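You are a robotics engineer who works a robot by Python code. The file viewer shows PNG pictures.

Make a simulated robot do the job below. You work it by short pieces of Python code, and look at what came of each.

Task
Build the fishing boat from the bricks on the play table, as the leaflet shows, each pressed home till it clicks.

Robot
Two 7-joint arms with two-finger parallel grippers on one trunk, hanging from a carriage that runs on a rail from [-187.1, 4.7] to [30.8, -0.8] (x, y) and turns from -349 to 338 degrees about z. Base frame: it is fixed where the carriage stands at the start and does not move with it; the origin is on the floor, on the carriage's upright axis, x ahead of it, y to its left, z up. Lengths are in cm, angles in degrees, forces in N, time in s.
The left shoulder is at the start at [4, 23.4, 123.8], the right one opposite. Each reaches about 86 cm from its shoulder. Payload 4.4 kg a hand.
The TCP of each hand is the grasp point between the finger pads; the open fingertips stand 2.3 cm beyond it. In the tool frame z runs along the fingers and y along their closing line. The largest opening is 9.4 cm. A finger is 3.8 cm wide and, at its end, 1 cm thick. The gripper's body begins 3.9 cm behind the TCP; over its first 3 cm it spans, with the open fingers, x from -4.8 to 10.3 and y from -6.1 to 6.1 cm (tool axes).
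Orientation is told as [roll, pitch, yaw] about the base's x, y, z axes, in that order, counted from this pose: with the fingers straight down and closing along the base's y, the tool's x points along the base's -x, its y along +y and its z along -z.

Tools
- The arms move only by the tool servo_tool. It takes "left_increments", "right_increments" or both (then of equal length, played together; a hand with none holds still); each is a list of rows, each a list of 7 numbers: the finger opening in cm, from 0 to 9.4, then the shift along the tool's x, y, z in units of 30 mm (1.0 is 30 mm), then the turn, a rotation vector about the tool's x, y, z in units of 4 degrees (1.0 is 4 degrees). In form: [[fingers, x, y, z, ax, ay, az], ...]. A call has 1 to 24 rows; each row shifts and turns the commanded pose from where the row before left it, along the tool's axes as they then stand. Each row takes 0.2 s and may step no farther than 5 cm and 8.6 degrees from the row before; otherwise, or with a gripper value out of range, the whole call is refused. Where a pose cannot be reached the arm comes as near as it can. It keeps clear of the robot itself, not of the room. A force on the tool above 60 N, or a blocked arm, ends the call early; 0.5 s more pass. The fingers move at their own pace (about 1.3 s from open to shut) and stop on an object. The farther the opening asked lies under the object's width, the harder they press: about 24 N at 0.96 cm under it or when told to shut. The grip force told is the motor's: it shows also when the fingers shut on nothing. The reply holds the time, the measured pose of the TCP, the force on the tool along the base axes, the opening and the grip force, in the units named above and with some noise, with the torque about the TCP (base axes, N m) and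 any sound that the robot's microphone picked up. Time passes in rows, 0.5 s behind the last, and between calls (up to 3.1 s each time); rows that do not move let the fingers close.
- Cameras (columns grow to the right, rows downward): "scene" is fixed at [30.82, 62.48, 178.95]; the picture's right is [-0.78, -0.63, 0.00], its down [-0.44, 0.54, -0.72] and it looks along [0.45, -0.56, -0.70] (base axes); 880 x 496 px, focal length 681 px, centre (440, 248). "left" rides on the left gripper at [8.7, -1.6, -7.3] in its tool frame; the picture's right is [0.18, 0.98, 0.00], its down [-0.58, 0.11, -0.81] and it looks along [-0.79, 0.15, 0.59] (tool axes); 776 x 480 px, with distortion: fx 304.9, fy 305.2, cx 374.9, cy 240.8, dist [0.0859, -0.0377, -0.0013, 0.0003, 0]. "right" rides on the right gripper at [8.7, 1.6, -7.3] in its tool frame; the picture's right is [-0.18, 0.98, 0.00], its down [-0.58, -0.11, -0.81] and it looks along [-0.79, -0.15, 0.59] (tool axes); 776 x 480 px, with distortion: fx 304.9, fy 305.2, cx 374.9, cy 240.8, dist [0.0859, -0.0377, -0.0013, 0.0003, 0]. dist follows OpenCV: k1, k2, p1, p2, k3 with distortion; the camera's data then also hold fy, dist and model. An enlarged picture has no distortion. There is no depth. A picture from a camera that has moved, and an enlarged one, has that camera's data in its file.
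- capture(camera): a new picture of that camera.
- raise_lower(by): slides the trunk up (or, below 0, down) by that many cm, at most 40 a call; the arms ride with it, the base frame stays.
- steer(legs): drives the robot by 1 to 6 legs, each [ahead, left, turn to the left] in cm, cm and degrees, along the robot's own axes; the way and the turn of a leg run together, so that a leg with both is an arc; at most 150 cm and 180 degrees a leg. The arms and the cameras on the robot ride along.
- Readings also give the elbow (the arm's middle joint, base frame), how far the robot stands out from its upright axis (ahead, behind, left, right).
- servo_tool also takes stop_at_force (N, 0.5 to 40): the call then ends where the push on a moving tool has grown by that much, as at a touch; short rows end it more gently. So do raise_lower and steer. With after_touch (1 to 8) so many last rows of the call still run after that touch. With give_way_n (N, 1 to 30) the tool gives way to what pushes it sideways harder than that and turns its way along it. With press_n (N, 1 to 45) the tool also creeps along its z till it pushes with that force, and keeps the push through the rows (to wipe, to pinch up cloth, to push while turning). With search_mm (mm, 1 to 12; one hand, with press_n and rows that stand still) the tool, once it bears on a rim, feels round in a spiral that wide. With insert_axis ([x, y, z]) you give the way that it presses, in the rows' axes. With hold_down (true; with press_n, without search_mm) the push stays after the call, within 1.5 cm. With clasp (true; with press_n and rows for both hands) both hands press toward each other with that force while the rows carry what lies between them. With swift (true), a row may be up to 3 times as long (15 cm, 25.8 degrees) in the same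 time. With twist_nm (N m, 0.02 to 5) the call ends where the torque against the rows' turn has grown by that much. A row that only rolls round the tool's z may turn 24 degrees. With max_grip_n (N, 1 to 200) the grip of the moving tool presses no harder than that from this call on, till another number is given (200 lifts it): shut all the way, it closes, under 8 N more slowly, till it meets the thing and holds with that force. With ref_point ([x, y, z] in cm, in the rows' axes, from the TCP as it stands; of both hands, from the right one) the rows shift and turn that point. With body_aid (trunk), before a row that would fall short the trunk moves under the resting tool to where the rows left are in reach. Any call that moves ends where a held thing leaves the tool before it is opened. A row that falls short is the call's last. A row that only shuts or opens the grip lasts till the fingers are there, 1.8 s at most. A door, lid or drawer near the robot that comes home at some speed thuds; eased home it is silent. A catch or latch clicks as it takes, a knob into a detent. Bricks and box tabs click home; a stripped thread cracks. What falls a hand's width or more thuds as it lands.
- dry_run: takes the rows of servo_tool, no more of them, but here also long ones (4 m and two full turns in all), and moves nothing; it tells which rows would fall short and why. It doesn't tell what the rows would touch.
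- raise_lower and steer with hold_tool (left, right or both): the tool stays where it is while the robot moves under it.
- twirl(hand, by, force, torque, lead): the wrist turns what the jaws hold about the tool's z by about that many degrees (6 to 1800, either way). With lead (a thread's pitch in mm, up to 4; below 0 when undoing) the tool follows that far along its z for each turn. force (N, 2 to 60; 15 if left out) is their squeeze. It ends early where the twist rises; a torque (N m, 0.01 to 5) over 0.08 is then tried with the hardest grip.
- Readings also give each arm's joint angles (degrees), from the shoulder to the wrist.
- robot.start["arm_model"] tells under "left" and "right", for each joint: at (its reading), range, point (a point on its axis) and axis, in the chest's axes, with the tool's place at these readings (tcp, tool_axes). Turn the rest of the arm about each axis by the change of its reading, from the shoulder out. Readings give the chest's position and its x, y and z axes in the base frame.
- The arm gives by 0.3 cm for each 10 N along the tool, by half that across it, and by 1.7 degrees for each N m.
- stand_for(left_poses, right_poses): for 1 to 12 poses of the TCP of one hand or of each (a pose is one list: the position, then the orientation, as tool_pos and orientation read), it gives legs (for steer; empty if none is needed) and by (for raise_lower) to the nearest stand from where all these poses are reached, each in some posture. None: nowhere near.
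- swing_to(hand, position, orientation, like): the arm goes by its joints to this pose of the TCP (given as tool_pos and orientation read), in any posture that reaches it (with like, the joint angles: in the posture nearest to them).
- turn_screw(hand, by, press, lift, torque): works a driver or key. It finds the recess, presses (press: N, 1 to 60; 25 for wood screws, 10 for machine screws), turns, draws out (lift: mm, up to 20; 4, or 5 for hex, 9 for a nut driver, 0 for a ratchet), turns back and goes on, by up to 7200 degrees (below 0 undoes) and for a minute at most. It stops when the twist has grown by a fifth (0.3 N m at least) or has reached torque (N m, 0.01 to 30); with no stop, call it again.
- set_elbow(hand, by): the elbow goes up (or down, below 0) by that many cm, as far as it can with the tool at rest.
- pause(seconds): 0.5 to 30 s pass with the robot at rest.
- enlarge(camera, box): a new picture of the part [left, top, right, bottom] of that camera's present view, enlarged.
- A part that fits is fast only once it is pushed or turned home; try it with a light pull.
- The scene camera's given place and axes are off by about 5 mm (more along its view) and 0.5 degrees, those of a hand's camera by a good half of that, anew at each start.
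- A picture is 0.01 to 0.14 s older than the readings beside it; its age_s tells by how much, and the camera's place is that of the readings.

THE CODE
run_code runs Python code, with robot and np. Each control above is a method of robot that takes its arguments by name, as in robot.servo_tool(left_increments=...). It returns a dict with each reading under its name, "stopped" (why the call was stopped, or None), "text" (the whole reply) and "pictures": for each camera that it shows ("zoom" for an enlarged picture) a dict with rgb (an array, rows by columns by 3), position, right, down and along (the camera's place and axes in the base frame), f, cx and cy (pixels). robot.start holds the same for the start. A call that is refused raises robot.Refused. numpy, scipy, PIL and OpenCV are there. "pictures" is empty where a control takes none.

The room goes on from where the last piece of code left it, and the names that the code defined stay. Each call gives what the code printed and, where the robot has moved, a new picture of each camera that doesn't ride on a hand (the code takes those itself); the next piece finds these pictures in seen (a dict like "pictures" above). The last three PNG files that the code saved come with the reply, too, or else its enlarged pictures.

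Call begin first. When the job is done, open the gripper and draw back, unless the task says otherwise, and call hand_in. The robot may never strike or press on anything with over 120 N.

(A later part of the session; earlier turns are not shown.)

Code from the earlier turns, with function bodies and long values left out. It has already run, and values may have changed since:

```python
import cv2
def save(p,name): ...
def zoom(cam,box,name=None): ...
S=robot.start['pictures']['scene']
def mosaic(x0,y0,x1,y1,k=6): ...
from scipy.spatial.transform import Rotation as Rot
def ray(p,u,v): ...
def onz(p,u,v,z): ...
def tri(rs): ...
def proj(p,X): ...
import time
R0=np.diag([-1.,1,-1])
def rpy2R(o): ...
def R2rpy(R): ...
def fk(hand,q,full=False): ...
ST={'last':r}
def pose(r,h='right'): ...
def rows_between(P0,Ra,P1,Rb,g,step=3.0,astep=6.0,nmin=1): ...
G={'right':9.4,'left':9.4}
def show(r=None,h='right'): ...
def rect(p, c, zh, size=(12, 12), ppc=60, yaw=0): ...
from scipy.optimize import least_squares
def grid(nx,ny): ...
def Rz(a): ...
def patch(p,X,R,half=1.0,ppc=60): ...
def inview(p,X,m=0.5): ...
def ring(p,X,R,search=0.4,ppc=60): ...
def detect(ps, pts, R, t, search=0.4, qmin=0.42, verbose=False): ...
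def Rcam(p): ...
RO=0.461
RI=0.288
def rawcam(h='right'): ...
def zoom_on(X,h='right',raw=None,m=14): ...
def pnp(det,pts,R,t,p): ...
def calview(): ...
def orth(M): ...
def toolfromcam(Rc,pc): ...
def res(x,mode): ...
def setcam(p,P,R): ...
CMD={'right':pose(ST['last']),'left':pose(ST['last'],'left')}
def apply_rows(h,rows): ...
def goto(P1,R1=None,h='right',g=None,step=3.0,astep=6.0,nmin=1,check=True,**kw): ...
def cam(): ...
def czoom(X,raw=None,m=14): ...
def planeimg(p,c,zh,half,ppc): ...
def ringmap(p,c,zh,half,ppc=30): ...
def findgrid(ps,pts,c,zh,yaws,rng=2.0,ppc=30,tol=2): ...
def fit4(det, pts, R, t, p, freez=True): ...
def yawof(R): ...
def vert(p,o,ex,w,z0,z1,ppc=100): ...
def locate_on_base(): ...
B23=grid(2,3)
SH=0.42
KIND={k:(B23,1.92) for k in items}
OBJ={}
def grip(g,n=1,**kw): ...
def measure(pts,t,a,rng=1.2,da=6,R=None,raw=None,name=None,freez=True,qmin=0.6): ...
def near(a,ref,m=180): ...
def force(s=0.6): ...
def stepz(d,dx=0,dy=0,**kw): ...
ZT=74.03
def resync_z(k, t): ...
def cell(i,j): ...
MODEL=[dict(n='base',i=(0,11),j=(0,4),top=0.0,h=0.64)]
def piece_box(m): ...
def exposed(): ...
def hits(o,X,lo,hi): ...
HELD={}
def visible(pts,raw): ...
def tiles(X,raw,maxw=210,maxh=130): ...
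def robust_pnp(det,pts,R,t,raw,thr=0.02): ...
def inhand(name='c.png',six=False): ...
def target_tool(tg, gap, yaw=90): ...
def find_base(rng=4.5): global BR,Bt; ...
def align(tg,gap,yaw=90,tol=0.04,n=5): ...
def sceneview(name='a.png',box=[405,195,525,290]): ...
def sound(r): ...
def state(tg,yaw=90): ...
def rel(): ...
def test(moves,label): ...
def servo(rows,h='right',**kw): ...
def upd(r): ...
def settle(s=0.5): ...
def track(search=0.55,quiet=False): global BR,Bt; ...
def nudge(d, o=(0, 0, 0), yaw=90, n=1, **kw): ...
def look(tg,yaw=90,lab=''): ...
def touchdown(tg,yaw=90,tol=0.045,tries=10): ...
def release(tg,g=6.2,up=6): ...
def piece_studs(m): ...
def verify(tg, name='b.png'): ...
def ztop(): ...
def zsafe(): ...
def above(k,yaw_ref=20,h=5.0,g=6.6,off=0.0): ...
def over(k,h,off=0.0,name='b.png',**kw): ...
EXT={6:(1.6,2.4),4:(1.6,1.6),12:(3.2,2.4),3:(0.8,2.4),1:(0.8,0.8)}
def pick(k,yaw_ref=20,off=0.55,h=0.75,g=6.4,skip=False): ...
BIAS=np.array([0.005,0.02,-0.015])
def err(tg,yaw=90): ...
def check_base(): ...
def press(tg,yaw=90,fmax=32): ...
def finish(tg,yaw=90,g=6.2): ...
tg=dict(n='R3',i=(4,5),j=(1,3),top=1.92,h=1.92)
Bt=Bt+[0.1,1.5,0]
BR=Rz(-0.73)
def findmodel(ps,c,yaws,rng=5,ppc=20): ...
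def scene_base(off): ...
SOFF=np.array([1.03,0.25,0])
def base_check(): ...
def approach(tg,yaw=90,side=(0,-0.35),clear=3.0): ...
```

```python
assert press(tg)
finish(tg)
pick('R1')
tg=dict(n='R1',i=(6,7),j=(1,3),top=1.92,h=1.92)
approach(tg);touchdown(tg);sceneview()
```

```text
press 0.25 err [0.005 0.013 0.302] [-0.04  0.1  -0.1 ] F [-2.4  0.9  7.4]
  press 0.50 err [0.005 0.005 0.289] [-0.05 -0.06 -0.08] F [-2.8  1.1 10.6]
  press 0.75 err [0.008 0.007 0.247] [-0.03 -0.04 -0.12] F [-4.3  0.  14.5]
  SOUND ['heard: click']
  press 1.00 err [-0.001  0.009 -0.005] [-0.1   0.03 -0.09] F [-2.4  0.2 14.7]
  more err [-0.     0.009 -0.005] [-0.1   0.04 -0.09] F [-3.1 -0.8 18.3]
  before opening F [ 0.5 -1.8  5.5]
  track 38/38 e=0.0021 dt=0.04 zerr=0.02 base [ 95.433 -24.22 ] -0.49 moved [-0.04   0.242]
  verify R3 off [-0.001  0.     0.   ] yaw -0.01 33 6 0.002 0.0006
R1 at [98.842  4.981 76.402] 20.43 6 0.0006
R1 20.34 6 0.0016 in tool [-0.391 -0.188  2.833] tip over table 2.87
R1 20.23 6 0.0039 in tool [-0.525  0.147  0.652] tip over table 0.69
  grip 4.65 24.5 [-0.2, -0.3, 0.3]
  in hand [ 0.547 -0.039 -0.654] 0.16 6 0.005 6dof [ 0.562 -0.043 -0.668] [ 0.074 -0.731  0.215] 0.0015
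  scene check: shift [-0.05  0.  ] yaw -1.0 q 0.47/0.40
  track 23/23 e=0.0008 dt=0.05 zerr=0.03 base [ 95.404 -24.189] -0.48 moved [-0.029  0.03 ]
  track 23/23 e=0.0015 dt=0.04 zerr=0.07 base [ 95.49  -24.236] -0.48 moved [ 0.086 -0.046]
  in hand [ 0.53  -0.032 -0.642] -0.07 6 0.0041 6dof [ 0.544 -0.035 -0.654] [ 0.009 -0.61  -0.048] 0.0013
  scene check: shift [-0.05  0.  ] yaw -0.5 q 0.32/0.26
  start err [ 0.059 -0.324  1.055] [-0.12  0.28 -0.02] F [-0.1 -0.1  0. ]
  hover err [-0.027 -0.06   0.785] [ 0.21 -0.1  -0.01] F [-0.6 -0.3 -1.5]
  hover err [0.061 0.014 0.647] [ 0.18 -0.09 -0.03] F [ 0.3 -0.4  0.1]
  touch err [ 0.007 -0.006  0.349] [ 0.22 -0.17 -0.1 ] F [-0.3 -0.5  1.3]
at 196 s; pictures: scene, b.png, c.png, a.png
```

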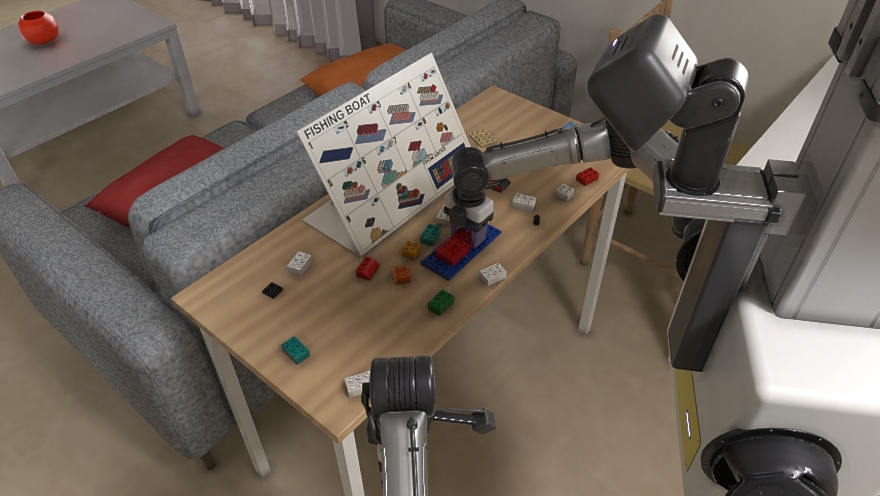

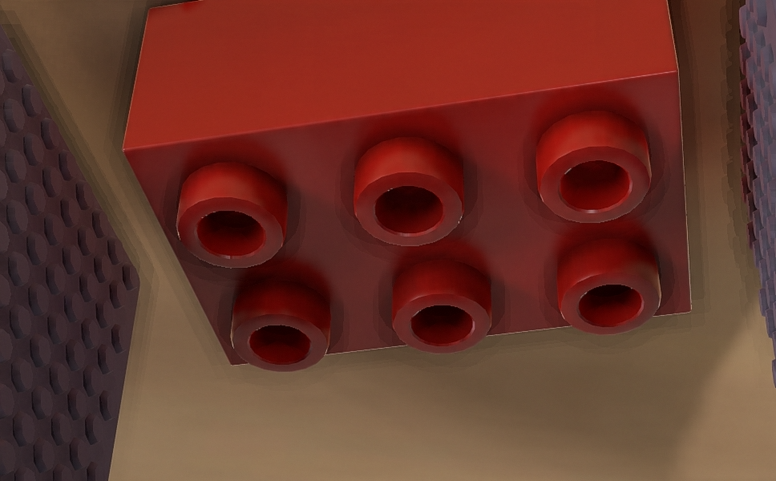

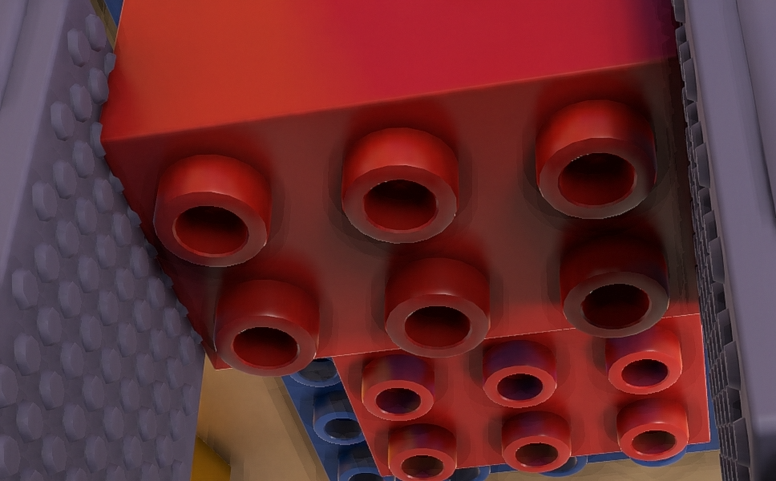

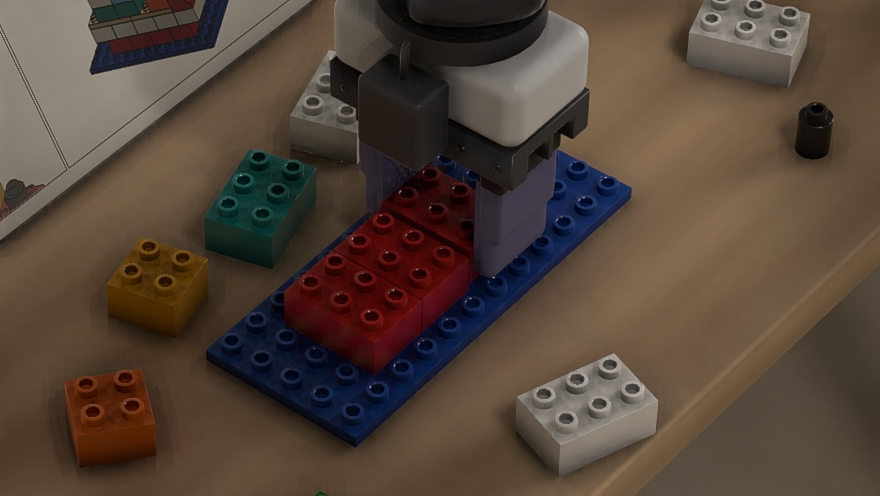

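```python
assert press(tg)
finish(tg)
pick('R4',yaw_ref=0);show()
tg=dict(n='R4',i=(8,9),j=(1,3),top=1.92,h=1.92)
approach(tg);touchdown(tg);sceneview()
```

```text
press 0.25 err [ 0.01  -0.011  0.302] [ 0.19 -0.29 -0.12] F [-1.5  0.8  8. ]
  press 0.50 err [ 0.011 -0.014  0.292] [ 0.18 -0.36 -0.11] F [-3.9  1.9 11.2]
  press 0.75 err [-0.002 -0.011  0.108] [-0.06 -0.31 -0.07] F [-1.9  0.4 12.3]
  SOUND ['heard: click']
  press 1.00 err [ 0.001 -0.014  0.013] [-0.03 -0.35 -0.06] F [-4.9  1.4 15.4]
  before opening F [0.3 0.1 5.4]
  track 43/43 e=0.0027 dt=0.05 zerr=0.08 base [ 95.344 -24.207] -0.26 moved [-0.118  0.115]
  verify R1 off [-0.004 -0.023  0.024] yaw 0.04 37 6 0.0021 0.0027
R4 at [ 86.155 -62.921  76.398] -15.0 6 0.0012
R4 -15.16 6 0.0028 in tool [-0.54   0.09   2.781] tip over table 2.82
R4 -15.17 6 0.002 in tool [-0.517 -0.045  0.753] tip over table 0.79
  grip 4.68 24.5 [-0.1, 0.5, 0.2]
  in hand [ 0.525 -0.034 -0.762] 0.13 6 0.0015 6dof [ 0.529 -0.035 -0.766] [ 0.024 -0.19   0.147] 0.0009
t 220.0 pos [85.83, -62.68, 83.76] ori [0.2, -0.2, -15.2] F [-0.1, -0.7, -0.9] T [0.02, 0.0, 0.0] w 4.68 24.0 q [19.6, 104.9, -76.7, 70.1, 133.3, -47.2, -5.2] chest [30.53, -0.76, 113.94]
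  scene check: shift [0.1  0.05] yaw -0.3 q 0.47/0.39
  track 20/20 e=0.0013 dt=0.09 zerr=0.01 base [ 95.599 -24.233] -0.24 moved [ 0.256 -0.025]
  track 20/20 e=0.0014 dt=0.10 zerr=-0.02 base [ 95.434 -24.163] -0.27 moved [-0.165  0.07 ]
  in hand [ 0.526 -0.033 -0.765] 0.03 6 0.0021 6dof [ 0.531 -0.034 -0.769] [ 0.03  -0.211  0.045] 0.0016
  scene check: shift [0. 0.] yaw -0.3 q 0.36/0.31
  start err [ 0.013 -0.275  1.078] [ 0.22  0.17 -0.02] F [ 0.1  0.7 -0.6]
  hover err [-0.03  -0.025  0.862] [-0.01 -0.09  0.02] F [ 0.   0.8 -0.7]
  hover err [-0.013  0.052  0.658] [-0.04 -0.07 -0.06] F [ 0.8 -0.2 -0.9]
  touch err [ 0.069 -0.055  0.392] [ 0.06 -0.14 -0.07] F [-0.5 -0.4  2.7]
  hover err [0.004 0.026 0.691] [-0.04 -0.07 -0.05] F [0.4 0.8 0. ]
  touch err [ 0.087 -0.07   0.397] [ 0.02 -0.05 -0.05] F [ 0.4 -0.1  3.2]
  hover err [-0.093 -0.024  0.619] [-0.04 -0.06 -0.08] F [-0.2  0.   0.5]
  touch err [-0.005 -0.102  0.396] [ 0.08 -0.14 -0.07] F [0.8 0.1 2.9]
  hover err [-0.083 -0.076  0.618] [-0.02 -0.1  -0.07] F [-0.3  0.3  0.2]
  touch err [-0.07  -0.078  0.392] [-0.04 -0.12 -0.07] F [-0.1  0.5  1.8]
  hover err [ 0.009 -0.012  0.593] [-0.03 -0.09 -0.07] F [ 0.1 -0.1 -0.5]
  touch err [0.001 0.014 0.322] [ 0.01 -0.17  0.02] F [0.6 1.7 2.5]
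at 239 s; pictures: scene, b.png, c.png, a.png
```

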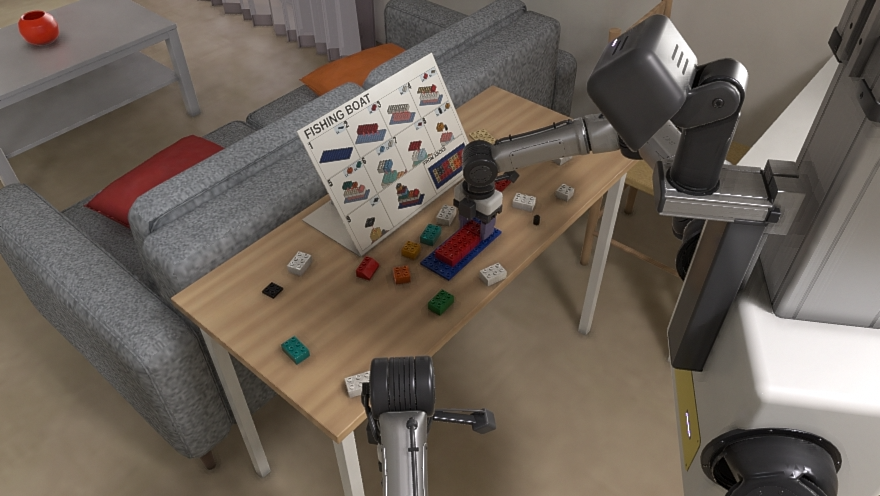

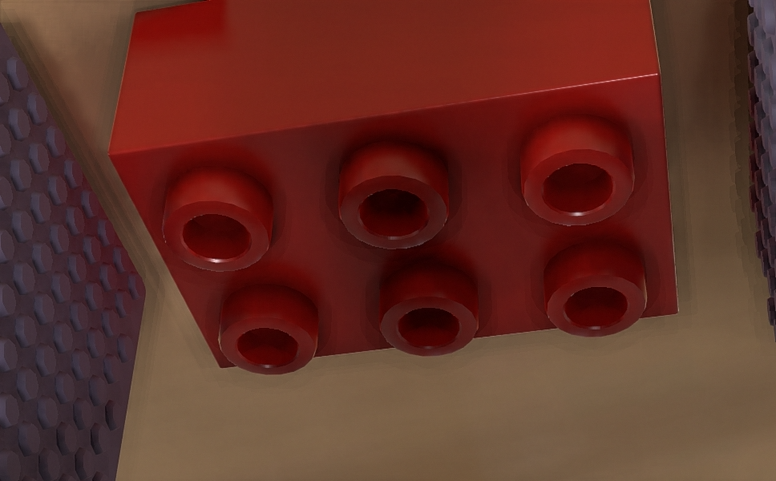

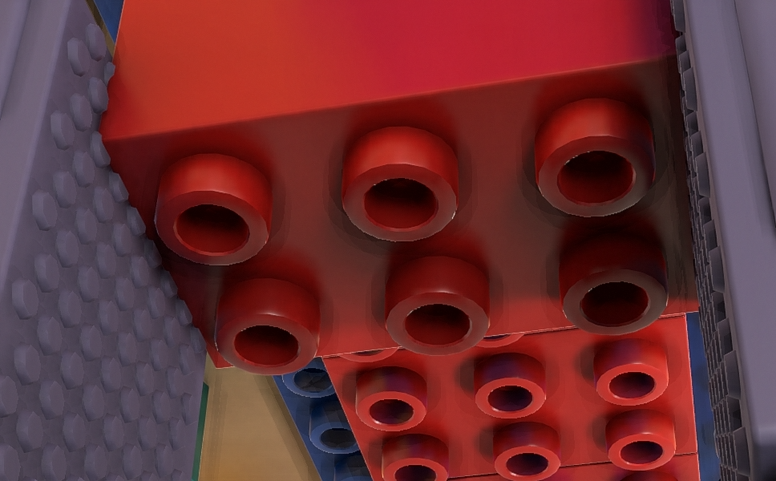

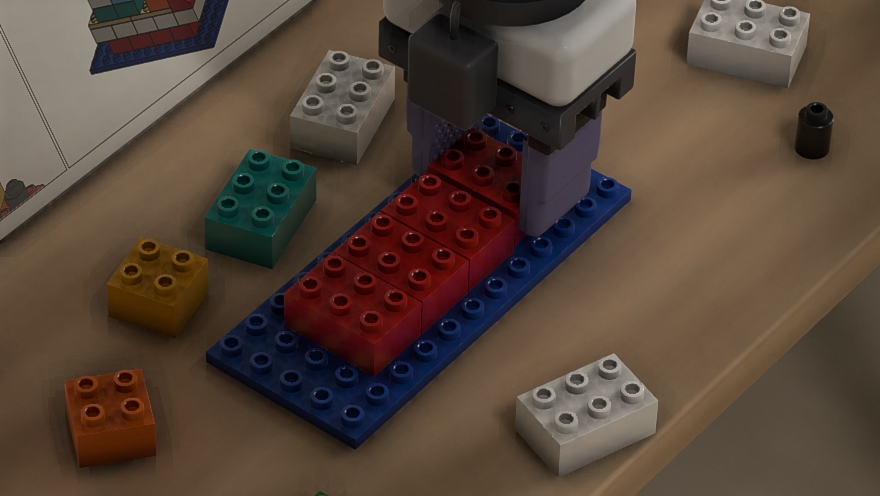

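```python
def press(tg,yaw=90,fmax=32,fend=17):
    ST['snd']=[];tot=0
    for i in range(14):
        d=0.25;nudge([0,0,-d]);tot+=d;e,o,F=look(tg,yaw,'press %.2f'%tot)
        if any('click' in s for s in ST['snd']):
            if F[2]<fend or e[2]>0.04: nudge([0,0,-0.17]);look(tg,yaw,'more')
            return True
        if F[2]>fmax: break
    return False
assert press(tg)
finish(tg)
P,R=CMD['right'];goto([95.3,-25,84.5]);settle();track()
for m in MODEL[1:]:
    try: verify(m)
    except Exception as ex: print(m['n'],ex)
save(rawcam(),'a.png')
def putdown(xy,yaw,g=6.4):
    k=HELD['k'];Rl=Rz(yaw);zt=ZT+HELD['h']+SH
    P=np.r_[xy,zt]-Rl@HELD['t']
    goto([P[0],P[1],zsafe()],yaw);goto(P+[0,0,0.7],yaw)
    r=servo([[G['right'],0,0,0.12/3,0,0,0]]*12,stop_at_force=3);assert r['stopped']
    P,R=CMD['right'];OBJ[k]=(np.r_[(P+R@R0@HELD['t'])[:2],zt],yaw)
    grip(g);HELD.clear();goto(P+[0,0,4],step=1.5,check=False);settle()
    t,a,n,e=measure(KIND[k][0],*OBJ[k],name='b.png');print('put',k,t,a,n,e);OBJ[k]=(np.r_[t[:2],zt],a)
above('MU',yaw_ref=13,g=4.6,off=0);save(rawcam(),'c.png')
```

```text
press 0.25 err [0.006 0.014 0.299] [ 0.03 -0.21 -0.02] F [-1.9  0.1  8.4]
  press 0.50 err [0.007 0.017 0.277] [ 0.01 -0.16 -0.02] F [-1.7 -0.8 10.4]
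  press 0.75 err [0.009 0.012 0.054] [ 0.03 -0.32 -0.02] F [-3.7 -0.3 13. ]
  SOUND ['heard: click']
  press 1.00 err [ 0.01   0.012 -0.014] [ 0.13 -0.17  0.02] F [-5.5  0.  17.2]
  before opening F [-0.1 -0.2  3.7]
  track 46/46 e=0.0030 dt=0.17 zerr=-0.02 base [ 95.483 -24.078] -0.26 moved [-0.05   0.106]
  verify R4 off [ 0.003 -0.003  0.   ] yaw -0.00 40 6 0.0026 0.0013
  track 33/33 e=0.0027 dt=0.17 zerr=-0.02 base [ 95.487 -24.141] -0.27 moved [ 0.004 -0.063]
  verify R2 off [ 0.     0.    -0.002] yaw 0.05 27 6 0.0026 0.0009
  verify R3 off [ 0.001  0.007 -0.004] yaw 0.02 27 6 0.0026 0.0008
  verify R1 off [-0.003 -0.014  0.019] yaw 0.06 27 6 0.002 0.0021
  verify R4 off [ 0.005  0.003 -0.005] yaw 0.00 30 3 0.0025 0.0002
MU at [103.354 -16.046  76.334] 13.74 4 0.0012
at 254 s; pictures: scene, a.png, b.png, c.png
```

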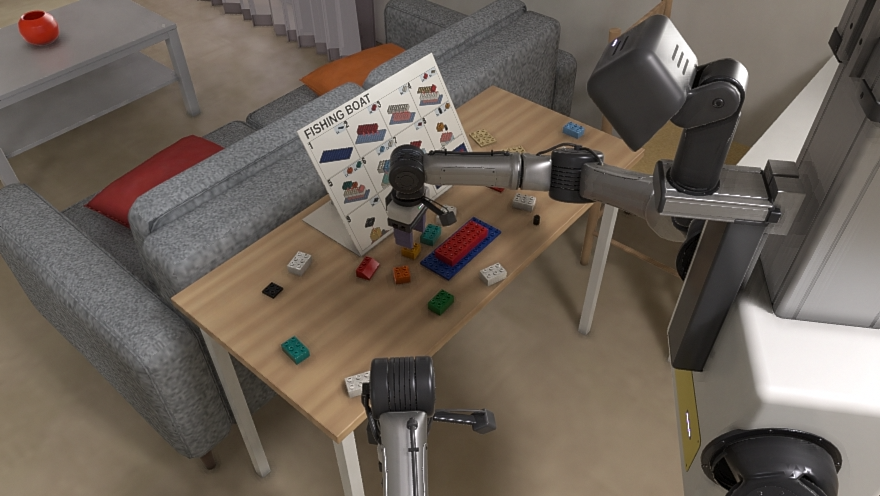

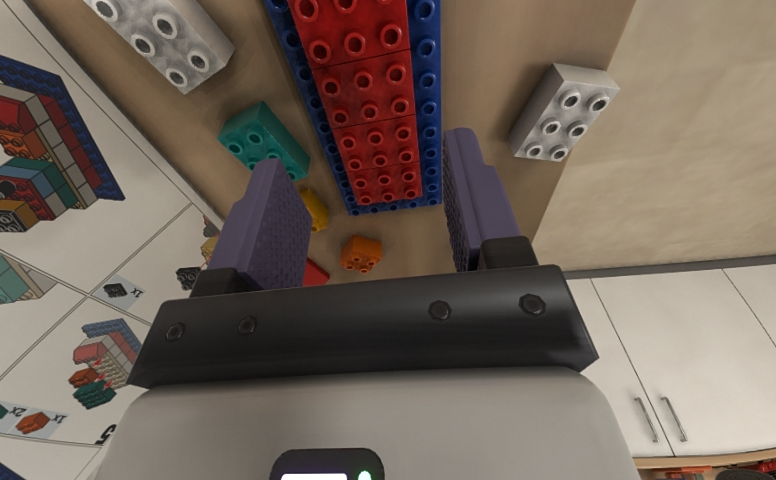

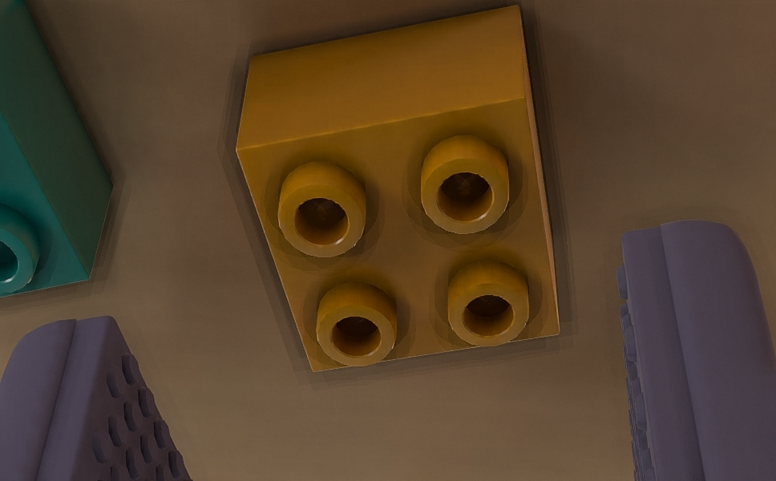

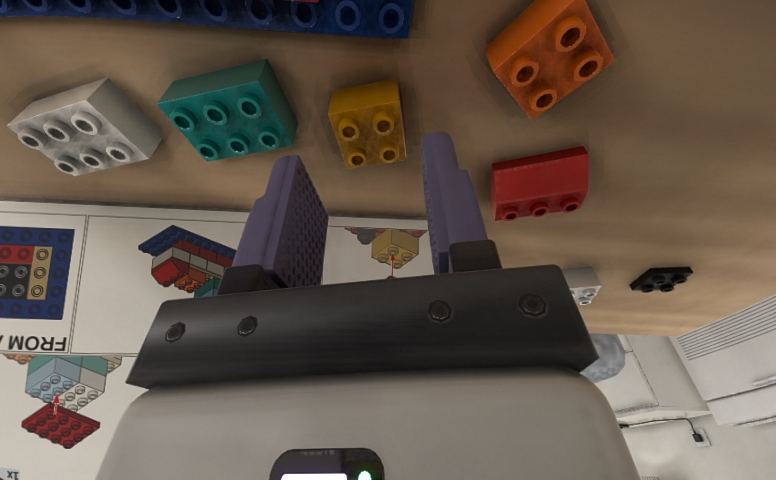

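```python
G['right']=4.2
pick('MU',off=0,skip=True)
putdown([99,6],10,g=4.8)
pick('T2',yaw_ref=15,off=0,g=6.0)
putdown([90,3],10)
```

```text
MU 13.7 4 0.0051 in tool [-0.01   0.007  2.745] tip over table 2.78
MU 13.66 4 0.0077 in tool [-0.159 -0.103  0.752] tip over table 0.79
MU 13.63 4 0.0085 in tool [0.023 0.02  0.79 ] tip over table 0.83
  grip 3.06 24.2 [0.3, -0.1, -0.6]
  in hand [-0.025 -0.029 -0.762] 0.09 4 0.0082 6dof [ 0.034 -0.043 -0.819] [ 0.302 -1.467  0.242] 0.0019
STOPPED: stopped in row 9 (right hand): the force on the tool changed by as much as was asked; the commanded pose now l
put MU [98.875  6.015 76.366] 10.244293511988058 4 0.0009604291688827995
T2 at [103.024 -22.456  76.333] 15.5 6 0.0016
T2 15.58 6 0.0017 in tool [-0.028  0.069  2.837] tip over table 2.88
T2 15.62 6 0.0019 in tool [-0.017  0.022  0.759] tip over table 0.80
  grip 4.63 23.7 [-0.5, -1.1, -0.2]
  in hand [ 0.027 -0.036 -0.765] 0.13 6 0.0044 6dof [ 0.04  -0.039 -0.777] [ 0.014 -0.64   0.155] 0.0020
STOPPED: stopped in row 7 (right hand): the force on the tool changed by as much as was asked; the commanded pose now l
put T2 [89.998  3.255 76.313] 9.730459165688266 6 0.0012185674009967385
at 289 s; pictures: scene, c.png, b.png
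```

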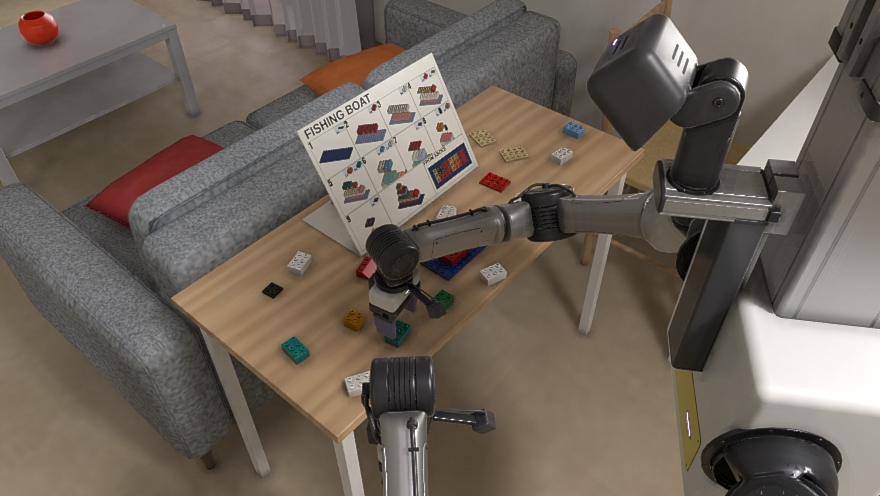

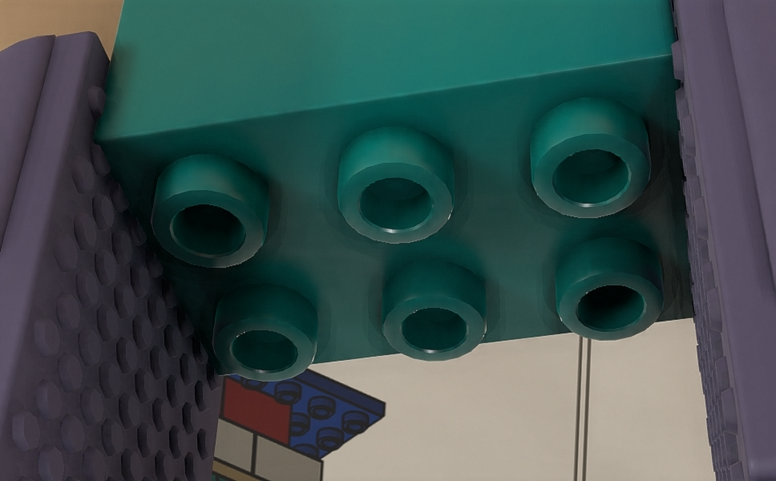

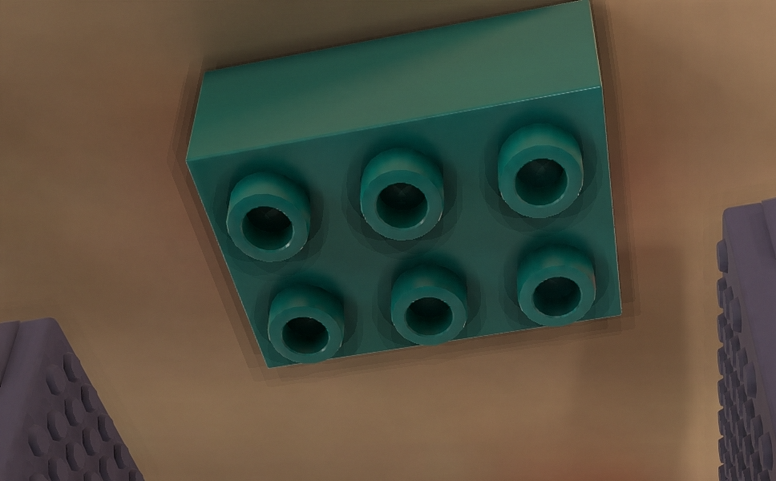

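```python
def thumb(m,f=25,yaw=0,dxy=(0,0)):
    c=BR@(piece_studs(m).mean(0)+np.r_[dxy,0])+Bt;a=yawof(BR)+yaw
    P,R=CMD['right']
    if P[2]<zsafe()-0.3: goto([P[0],P[1],zsafe()])
    goto([c[0],c[1],zsafe()],a,g=0);grip(0);goto(c+[0,0,2.3+0.6],a)
    r=servo([[0,0,0,0.12/3,0,0,0]]*12,stop_at_force=3);assert r['stopped'];print('  touch at',r['right_tool_pos'][2]-2.3-c[2])
    tot=0
    for i in range(8):
        stepz(0.3);tot+=0.3;F,T=force();print('  F',F,ST['last']['right_tool_pos'])
        if F[2]>f-3: break
    servo([[0,0,0,-(tot+0.5)/9,0,0,0]]*3);P,R=CMD['right'];goto([P[0],P[1],zsafe()])
thumb(MODEL[3])
goto([95.3,-27,84.5],90,g=6.4);settle();track();verify(MODEL[3])
pick('W3',yaw_ref=0)
tg=dict(n='W3',i=(1,2),j=(1,3),top=3.84,h=1.92)
approach(tg,side=(0,0));touchdown(tg);sceneview()
```

```text
STOPPED: stopped in row 9 (right hand): the force on the tool changed by as much as was asked; the commanded pose now l
  touch at 0.06999999999999318
  F [0.8 0.3 6.3] [95.35, -25.72, 79.36]
  F [-2.3  0.6 12.8] [95.36, -25.71, 79.34]
  F [-5.4 -0.8 20.3] [95.48, -25.78, 79.33]
  F [-6.7  0.2 26.1] [95.51, -25.79, 79.33]
  track 38/38 e=0.0029 dt=0.08 zerr=0.02 base [ 95.545 -24.08 ] -0.23 moved [0.058 0.061]
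  verify R1 off [0.004 0.005 0.005] yaw -0.05 32 6 0.0024 0.0007
W3 at [ 84.776 -21.335  76.286] -20.05 6 0.0005
W3 -20.12 6 0.0024 in tool [-0.517  0.074  2.88 ] tip over table 2.92
Traceback (most recent call last):
  File "code40", line 15, in <module>
    pick('W3',yaw_ref=0)
    ~~~~^^^^^^^^^^^^^^^^
  File "code33", line 28, in pick
    it,hh=over(k,h,off,stop_at_force=6)
          ~~~~^^^^^^^^^^^^^^^^^^^^^^^^^
  File "code33", line 20, in over
    if e>0.02 or abs(t[2]-ZT-KIND[k][1]-SH)>0.5: raise RuntimeError('doubtful measure %s %s %s'%(t,n,e))
                                                 ^^^^^^^^^^^^^^^^^^^^^^^^^^^^^^^^^^^^^^^^^^^^^^^^^^^^^^^
RuntimeError: doubtful measure [ 85.117 -21.547  75.985] 6 0.03356423881138504
at 314 s; pictures: scene, b.png
```

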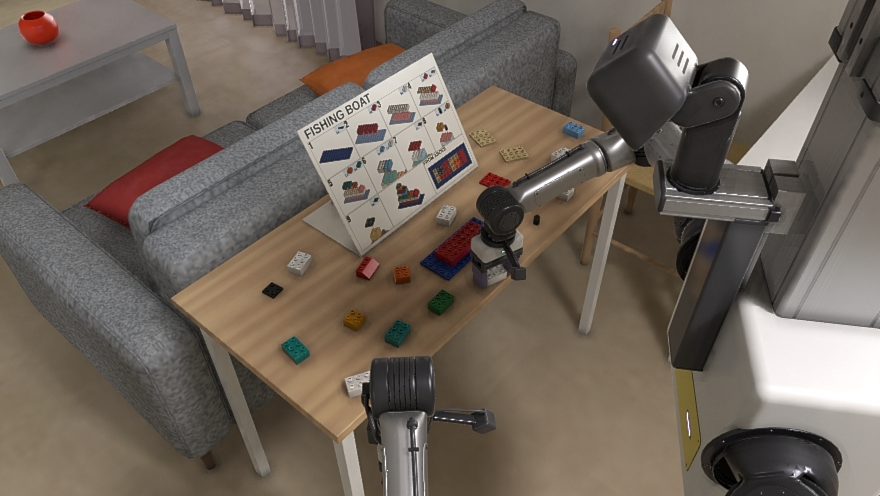

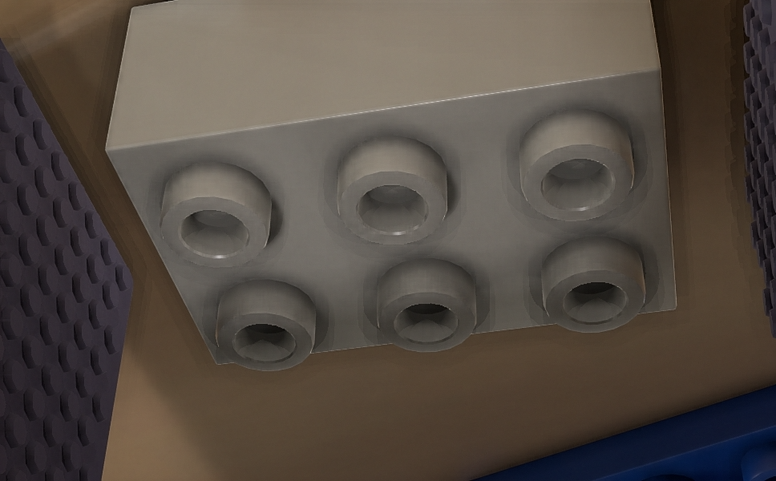

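```python
def gradimg(p,sig=1.2):
    if '_g' not in p:
        g=cv2.GaussianBlur(np.log(p['rgb'].astype(np.float32)+20),(0,0),sig)
        p['_g']=(cv2.Sobel(g,cv2.CV_32F,1,0)/8,cv2.Sobel(g,cv2.CV_32F,0,1)/8)
    return p['_g']
def edge_model(pts,ext,h,camL,body=True,round_=False):
    X=[];T=[];W=[]
    a=np.linspace(0,2*np.pi,40,endpoint=False);c,s=np.cos(a),np.sin(a)
    for q in pts:
        for rr in (RI,RO):
            X.append(q+np.stack([rr*c,rr*s,0*c],1));T.append(np.stack([-s,c,0*c],1));W.append(np.ones(len(a)))
    if body and ext is not None:
        ex,ey=ext[0]-GAP,ext[1]-GAP;sx=np.sign(camL[0])
        ys=np.linspace(-ey+.3,ey-.3,40)
        for x,z in((sx*ex,-SHV),(sx*ex,-SHV-h)):
            X.append(np.stack([0*ys+x,ys,0*ys+z],1));T.append(np.tile([0,1,0],(40,1)));W.append(np.ones(40))
    return np.concatenate(X),np.concatenate(T).astype(float),np.concatenate(W)
GAP=0.025;SHV=0.42
def edge_score(p,X,T):
    gx,gy=gradimg(p);uv=proj(p,X);t=proj(p,X+0.01*T)-uv;t/=np.linalg.norm(t,axis=1)[:,None]
    H,W=gx.shape[:2];u=np.clip(np.round(uv[:,0]).astype(int),0,W-1);v=np.clip(np.round(uv[:,1]).astype(int),0,H-1)
    gn=np.abs(-t[:,1:]*gx[v,u]+t[:,:1]*gy[v,u]).mean(1);gt=np.abs(t[:,:1]*gx[v,u]+t[:,1:]*gy[v,u]).mean(1)
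    d=np.clip(gn-gt,0,None);return (d/(d+0.008)).mean()
def edge_fit(p,pts,R,t,ext=None,h=1.92,dof='xyzw',rng=0.3,body=False,draw=None):
    camL=R.T@(p['position']-t);X,T,W=edge_model(pts,ext,h,camL,body)
    ppc=p['f']/((t-p['position'])@p['along'])
    if rng>0:
        g=np.arange(-rng,rng+.001,0.025);Xs,Ts=X[::2]@R.T+t,T[::2]@R.T
        sc=[(edge_score(p,Xs+R@[a,b,0],Ts),a,b) for a in g for b in g];q,a,b=max(sc);t=t+R@[a,b,0]
    gx,gy=gradimg(p);H,Wd=gx.shape[:2]
    idx=[i for i,c in enumerate('xyzuvw') if c in dof]
    def mk(x):
        f=np.zeros(6);f[idx]=x;return R@Rot.from_rotvec(f[3:]).as_matrix(),t+R@f[:3]
    for L in (0.08,0.05,0.035,0.03):
        Xw=X@R.T+t;uv=proj(p,Xw);tt=proj(p,Xw+0.01*T@R.T)-uv;tt/=np.linalg.norm(tt,axis=1)[:,None];nn=np.stack([-tt[:,1],tt[:,0]],1)
        ss=np.arange(-L*ppc,L*ppc+.01,0.25);U=(uv[:,:1]+nn[:,:1]*ss).astype(np.float32);V=(uv[:,1:]+nn[:,1:]*ss).astype(np.float32)
        ax=cv2.remap(gx,U,V,cv2.INTER_CUBIC);ay=cv2.remap(gy,U,V,cv2.INTER_CUBIC)
        gn=np.abs(ax*nn[:,:1,None]+ay*nn[:,1:,None]).mean(2);gt=np.abs(ax*tt[:,:1,None]+ay*tt[:,1:,None]).mean(2)
        j=gn.argmax(1);k=np.arange(len(j));m=gn[k,j];ok=(j>0)&(j<len(ss)-1)&(m>0.003)&(m>2*gt[k,j])&(uv.min(1)>4)&(uv[:,0]<Wd-4)&(uv[:,1]<H-4)
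        tgt=uv+nn*ss[j][:,None];w=np.sqrt(W*np.minimum(m,0.015)/0.015)[ok]
        def f(x):
            R_,t_=mk(x);return ((proj(p,X[ok]@R_.T+t_)-tgt[ok])*nn[ok]).sum(1)*w/ppc
        s=least_squares(f,np.zeros(len(idx)),loss='cauchy',f_scale=0.006);R,t=mk(s.x)
    e=np.median(np.abs(s.fun))
    if draw:
        im=p['rgb'].copy()
        for u,v in proj(p,X@R.T+t): cv2.circle(im,(int(round(u)),int(round(v))),1,(0,255,0),-1)
        save(im,draw)
    return R,t,e,ok.mean()
t,a=OBJ['W3'];raw=cam();ext=np.r_[B23+[1,1,0],B23+[-1,1,0],B23+[1,-1,0],B23+[-1,-1,0]]
z=czoom(ext@Rz(a).T+t,raw,14);P,R=CMD['right']
for dof,body in(('xyzw',False),('xyzuvw',False),('xyzw',True)):
    t0=time.time();R_,t_,e,fr=edge_fit(z,B23,Rz(a),t,(1.6,2.4),dof=dof,body=body,draw='a.png');print(t_,R.T@(t_-P),Rot.from_matrix(R_).as_euler('xyz',degrees=True),e,fr,time.time()-t0)
print(t,a)
```

```text
[ 84.834 -21.367  76.356] [-0.504  0.025  0.675] [  0.      0.    -20.154] 0.0034888359964027663 0.7770833333333333 1.6116762161254883
[ 84.838 -21.37   76.352] [-0.508  0.023  0.679] [  0.049  -0.122 -20.084] 0.0037307589993538543 0.7666666666666667 1.7041919231414795
[ 84.843 -21.372  76.348] [-0.514  0.023  0.683] [  0.      0.    -20.148] 0.004213237044049484 0.7285714285714285 2.6933624744415283
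[ 84.85 -21.28  76.37] -20.116172699133344
at 314 s; pictures: a.png
```

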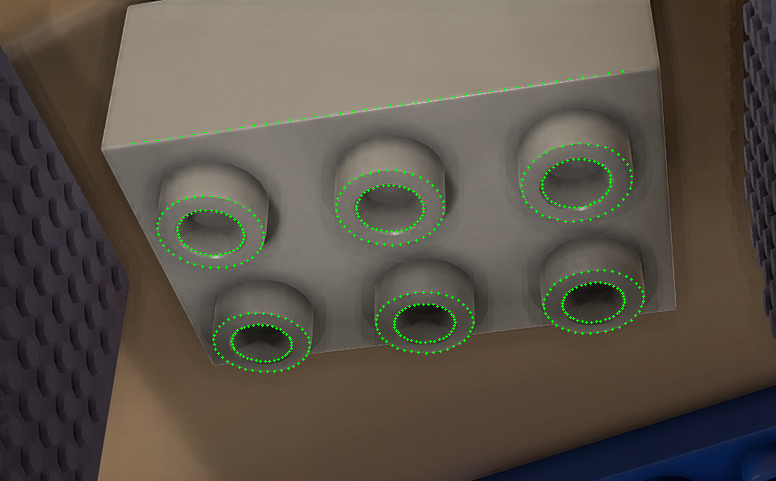

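```python
def edge_fit(ps,pts,R,t,dof='xyzw',rng=0.3,draw=None,Ls=(0.08,0.05,0.035,0.03)):
    if isinstance(ps,dict): ps=[ps]
    # give each stud to the tile that shows it largest
    grp=[[] for p in ps]
    for q in pts:
        c=[(p['f'],i) for i,p in enumerate(ps) if inview(p,R@q+t,0.3)]
        if c: grp[max(c)[1]].append(q)
    sets=[(p,)+edge_model(np.array(g),None,0,None,False) for p,g in zip(ps,grp) if len(g)]
    if not sets: raise RuntimeError('nothing in view')
    if rng>0:
        for st,rg in ((0.05,rng),(0.02,0.06)):
            g=np.arange(-rg,rg+.001,st);sub=[(p,X[::3]@R.T+t,T[::3]@R.T) for p,X,T,W in sets]
            q,a,b=max((sum(edge_score(p,Xs+R@[a,b,0],Ts)*len(Xs) for p,Xs,Ts in sub),a,b) for a in g for b in g);t=t+R@[a,b,0]
    idx=[i for i,c in enumerate('xyzuvw') if c in dof];c0=np.concatenate([s[1] for s in sets]).mean(0)
    def mk(x):
        f=np.zeros(6);f[idx]=x;R_=R@Rot.from_rotvec(f[3:]).as_matrix();return R_,t+R@f[:3]+(R-R_)@c0
    for L in Ls:
        cor=[];tot=0
        for p,X,T,W in sets:
            gx,gy=gradimg(p);H,Wd=gx.shape[:2]
            Xw=X@R.T+t;ppc=p['f']/((Xw.mean(0)-p['position'])@p['along']);uv=proj(p,Xw);tt=proj(p,Xw+0.01*T@R.T)-uv;tt/=np.linalg.norm(tt,axis=1)[:,None];nn=np.stack([-tt[:,1],tt[:,0]],1)
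            Lp=max(L*ppc,2.0);ss=np.arange(-Lp,Lp+.01,0.25);U=(uv[:,:1]+nn[:,:1]*ss).astype(np.float32);V=(uv[:,1:]+nn[:,1:]*ss).astype(np.float32)
            ax=cv2.remap(gx,U,V,cv2.INTER_CUBIC);ay=cv2.remap(gy,U,V,cv2.INTER_CUBIC)
            gn=np.abs(ax*nn[:,:1,None]+ay*nn[:,1:,None]).mean(2);gt=np.abs(ax*tt[:,:1,None]+ay*tt[:,1:,None]).mean(2)
            j=gn.argmax(1);k=np.arange(len(j));m=gn[k,j];ok=(j>0)&(j<len(ss)-1)&(m>0.003)&(m>2*gt[k,j])&(uv.min(1)>4)&(uv[:,0]<Wd-4)&(uv[:,1]<H-4)
            cor.append((p,X[ok],(uv+nn*ss[j][:,None])[ok],nn[ok],np.sqrt(np.minimum(m,0.015)/0.015)[ok]/ppc));tot+=len(X)
        def f(x):
            R_,t_=mk(x);return np.concatenate([((proj(p,X@R_.T+t_)-tg_)*nn).sum(1)*w for p,X,tg_,nn,w in cor])
        s=least_squares(f,np.zeros(len(idx)),loss='cauchy',f_scale=0.006);R,t=mk(s.x)
    if draw:
        p,X,_,_=sets[0];im=p['rgb'].copy()
        for u,v in proj(p,X[::2]@R.T+t): cv2.circle(im,(int(round(u)),int(round(v))),1,(0,255,0),-1)
        save(im,draw)
    return R,t,float(np.median(np.abs(s.fun))),len(s.fun)/tot
def measure(pts,t,a,rng=1.2,da=6,R=None,raw=None,name=None,freez=True,qmin=0.6):
    raw=raw or cam()
    ext=np.r_[pts+[1,1,0],pts+[-1,1,0],pts+[1,-1,0],pts+[-1,-1,0]]
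    z=czoom(ext@Rz(a).T+t,raw,10+8*rng)
    if rng>0.7:
        t,a,q=findgrid(z,pts,t,t[2],np.arange(a-da,a+da+.1,1.5) if len(pts)>1 else [a],rng);rng=0.15
    R_,t_,e,fr=edge_fit(z,pts,Rz(a),t,'xyzw' if len(pts)>1 else 'xy',min(rng,0.45),draw=name,Ls=(0.1,0.08,0.05,0.035,0.03))
    if fr<0.5 or e>0.007: raise RuntimeError('poor fit e=%.4f fr=%.2f'%(e,fr))
    return t_,yawof(R_),len(pts),e
def inhand(name='c.png',six=False):
    pts=HELD['pts'];raw=setcam(rawcam(),np.zeros(3),R0);R=HELD['R'];t=HELD['t']
    ext=np.r_[pts+[1,1,0],pts+[-1,1,0],pts+[1,-1,0],pts+[-1,-1,0]]
    z=czoom(ext@R.T+t,raw,10)
    R_,t_,e,fr=edge_fit(z,pts,Rz(yawof(R)),t,'xyzw' if len(pts)>1 else 'xy',0.25,draw=name,Ls=(0.1,0.08,0.05,0.035,0.03));s=''
    if len(pts)>=4:
        R6,t6,e6,fr6=edge_fit(z,pts,R_,t_,'xyzuvw',0,Ls=(0.05,0.035,0.03));s='6dof %s %s %.4f'%(t6,Rot.from_matrix(R6).as_euler('xyz',degrees=True).round(2),e6)
        if six: R_,t_=R6,t6
    print('  in hand',t_,'%.2f e=%.4f fr=%.2f'%(yawof(R_),e,fr),s)
    if fr<0.45 or e>0.008: raise RuntimeError('poor in-hand fit')
    HELD['R'],HELD['t']=R_,t_
def track(search=0.55,quiet=False):
    global BR,Bt
    raw=cam();pts=exposed();pts=pts[visible(pts,raw)]
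    if len(pts)<2: raise RuntimeError('track: %d visible'%len(pts))
    ps=tiles(pts@BR.T+Bt,raw);ST['tiles']=ps;P,R=CMD['right']
    R_,t_,e,fr=edge_fit(ps,pts,BR,Bt,'xyzw',0.4,Ls=(0.14,0.1,0.07,0.05,0.035));dt=0
    if len(pts)>=8:
        R6,t6,e6,fr6=edge_fit(ps,pts,R_,t_,'xyzuvw',0,Ls=(0.05,0.035,0.03));dt=np.degrees(np.arccos(min(1,R6[2,2])))
        if dt<0.35: R_,t_,e,fr=R6,t6,e6,fr6
    Rm=R_.T@R;Pm=R_.T@(P-t_);ya=yawof(R_)
    nBR=Rz(ya);nBt=np.r_[(P-nBR@Pm)[:2],ZT+0.64+SH];zerr=(nBR@Pm+nBt-P)[2]
    if e>0.008 or fr<0.5 or abs(zerr)>0.45: raise RuntimeError('track doubtful e=%.4f fr=%.2f dt=%.2f zerr=%.2f n=%d'%(e,fr,dt,zerr,len(pts)))
    if not quiet: print('  track n=%d e=%.4f fr=%.2f dt=%.2f zerr=%.2f base %s %.2f moved %s'%(len(pts),e,fr,dt,zerr,nBt[:2],ya,(nBt-Bt)[:2]))
    BR,Bt=nBR,nBt;CMD['right']=(BR@Pm+Bt,BR@Rm)
    return Pm,Rm
def verify(tg,name='b.png'):
    raw=cam();allp=exposed();allp=allp[visible(allp,raw)];mine=piece_studs(tg)
    own=np.array([np.abs(mine-p).sum(1).min()<.01 for p in allp])
    ps=tiles(allp@BR.T+Bt,raw)
    R1,t1,e,fr=edge_fit(ps,allp[~own],BR,Bt,'xyzuvw',0.15)
    c=mine.mean(0);pts=allp[own]-c
    z=czoom(np.r_[(mine+[1.5,1.5,0]),(mine-[1.5,1.5,2.5]),(mine+[1.5,-1.5,-2.5]),(mine+[-1.5,1.5,0])]@BR.T+Bt,raw,5);save(z,name)
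    R2,t2,e2,fr2=edge_fit(z,pts,R1,R1@c+t1,'xyzw' if len(pts)>1 else 'z',0.3 if len(pts)>1 else 0,Ls=(0.14,0.1,0.07,0.05,0.035))
    print('  verify',tg['n'],'off',R1.T@(t2-t1)-c,'yaw %.2f'%yawof(R1.T@R2),(~own).sum(),own.sum(),'e %.4f %.4f fr %.2f %.2f'%(e,e2,fr,fr2))
def grasp(k,off=0.55,h=0.75):
    it,hh=over(k,h,off,stop_at_force=6)
    for i in range(3):
        if abs(it[1])<0.2 and abs(it[0]+off)<0.12 and abs(hh-h)<0.15: break
        it,hh=over(k,h,off)
    grip(0);r=settle();w=r['right_gripper_width'];print('  grip',w,r['right_gripper_force'],r['right_ft_force'])
    pts,ph=KIND[k];HELD.update(pts=pts,R=np.eye(3),t=np.array([-it[0],0,-it[2]]),ext=EXT[len(pts)],h=ph,k=k)
    if abs(w-(2*HELD['ext'][1]-0.16))>0.25: raise RuntimeError('odd grip width')
    P,R=CMD['right'];goto(P+[0,0,3],step=1.5,check=False);goto([P[0],P[1],zsafe()]);settle();inhand()
def pick(k,yaw_ref=20,off=0.55,h=0.75,g=6.4):
    above(k,yaw_ref,g=g,off=off);over(k,2.9,off);grasp(k,off,h)
BIAS=np.zeros(3)
grasp('W3')
tg=dict(n='W3',i=(1,2),j=(1,3),top=3.84,h=1.92)
approach(tg,side=(0,0));touchdown(tg);sceneview()
```

```text
W3 -19.96 6 0.0039 in tool [-0.45  -0.09   0.674] tip over table 0.71
  grip 4.69 24.0 [0.6, -0.4, -0.8]
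  in hand [ 0.538 -0.038 -0.69 ] -0.29 e=0.0043 fr=0.78 6dof [ 0.527 -0.036 -0.68 ] [ 0.33  0.01 -0.  ] 0.0043
  scene check: shift [-0.05  0.05] yaw -0.2 q 0.41/0.34
  track n=20 e=0.0041 fr=0.97 dt=0.06 zerr=-0.11 base [ 95.537 -24.067] -0.18 moved [-0.008  0.013]
  track n=13 e=0.0041 fr=0.96 dt=0.19 zerr=0.06 base [ 95.552 -24.039] -0.21 moved [0.015 0.028]
  in hand [ 0.544 -0.036 -0.694] -0.24 e=0.0039 fr=0.85 6dof [ 0.539 -0.036 -0.689] [ 0.26 -0.03 -0.02] 0.0041
  scene check: shift [-0.05  0.  ] yaw -0.2 q 0.31/0.26
  start err [-0.052  0.093  1.026] [ 0.07 -0.05 -0.27] F [0.1 0.3 0.2]
  hover err [-0.063  0.095  0.711] [ 0.1  -0.02  0.24] F [ 0.3 -0.1 -0.1]
  hover err [-0.001  0.012  0.606] [ 0.05 -0.04  0.22] F [-0.2 -0.8  0.2]
  touch err [0.012 0.017 0.326] [ 0.08 -0.04 -0.05] F [ 0.1 -0.9  1.2]
at 331 s; pictures: scene, b.png, c.png, a.png
```

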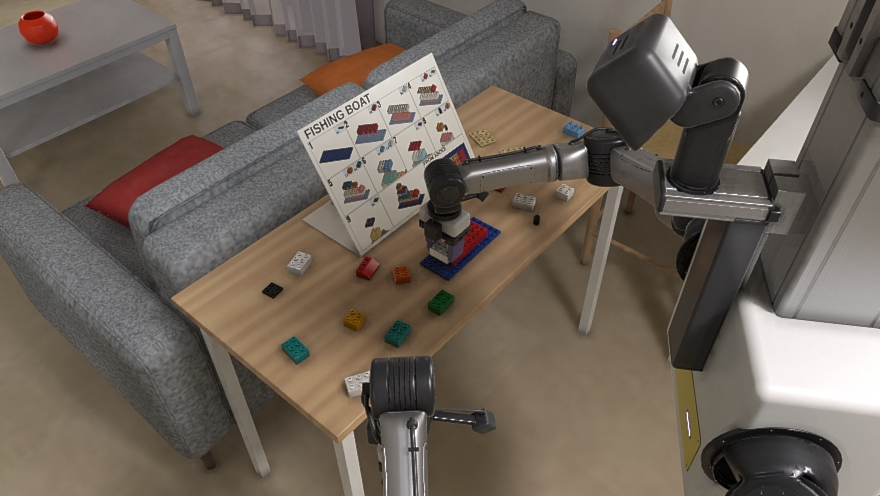

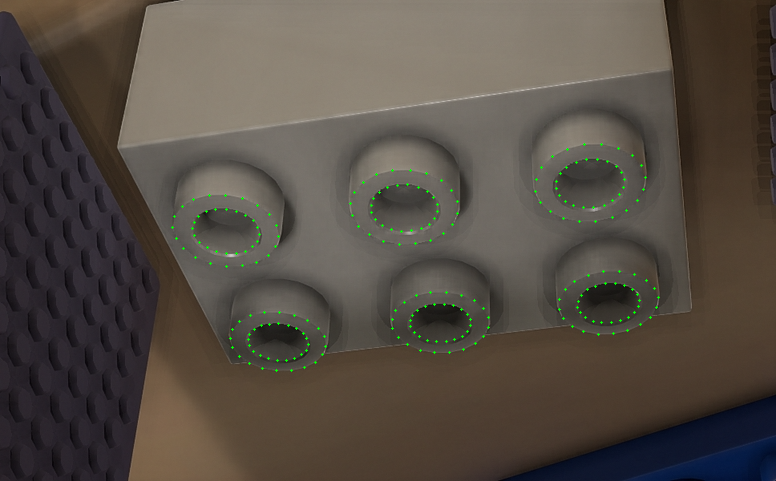

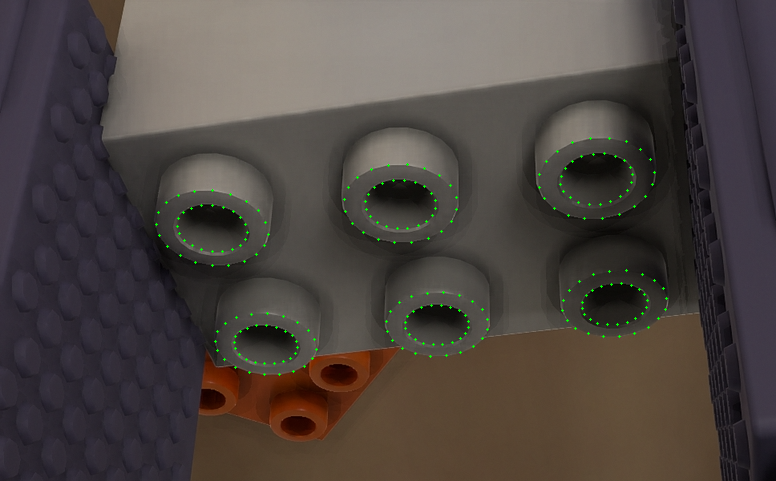

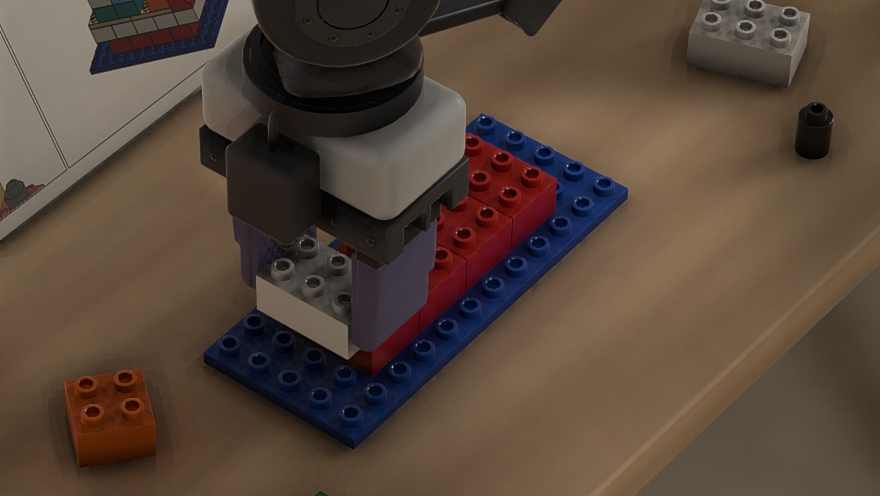

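```python
assert press(tg,fmax=22,fend=11)
inhand()
finish(tg);sceneview()
```

```text
press 0.25 err [0.018 0.018 0.298] [ 0.09 -0.04 -0.06] F [-0.7 -0.2  4.6]
  press 0.50 err [0.019 0.015 0.065] [ 0.12 -0.11 -0.11] F [-2.1  1.1  5.4]
  SOUND ['heard: click']
  press 0.75 err [0.013 0.012 0.002] [-0.   -0.18 -0.1 ] F [-1.3  0.3  8.4]
  more err [ 0.011  0.011 -0.007] [-0.14 -0.26 -0.11] F [-4.7 -0.3 12.3]
  in hand [ 0.548 -0.035 -0.697] -0.22 e=0.0041 fr=0.84 6dof [ 0.54  -0.035 -0.69 ] [ 0.26 -0.   -0.01] 0.0042
  before opening F [-1.5  1.4  5.8]
  track n=20 e=0.0049 fr=0.96 dt=0.15 zerr=0.03 base [ 95.687 -24.261] 0.18 moved [ 0.035 -0.077]
  verify W3 off [ 0.005 -0.018  0.013] yaw 0.05 14 6 e 0.0047 0.0027 fr 0.97 0.91
at 340 s; pictures: scene, c.png, b.png, a.png
```

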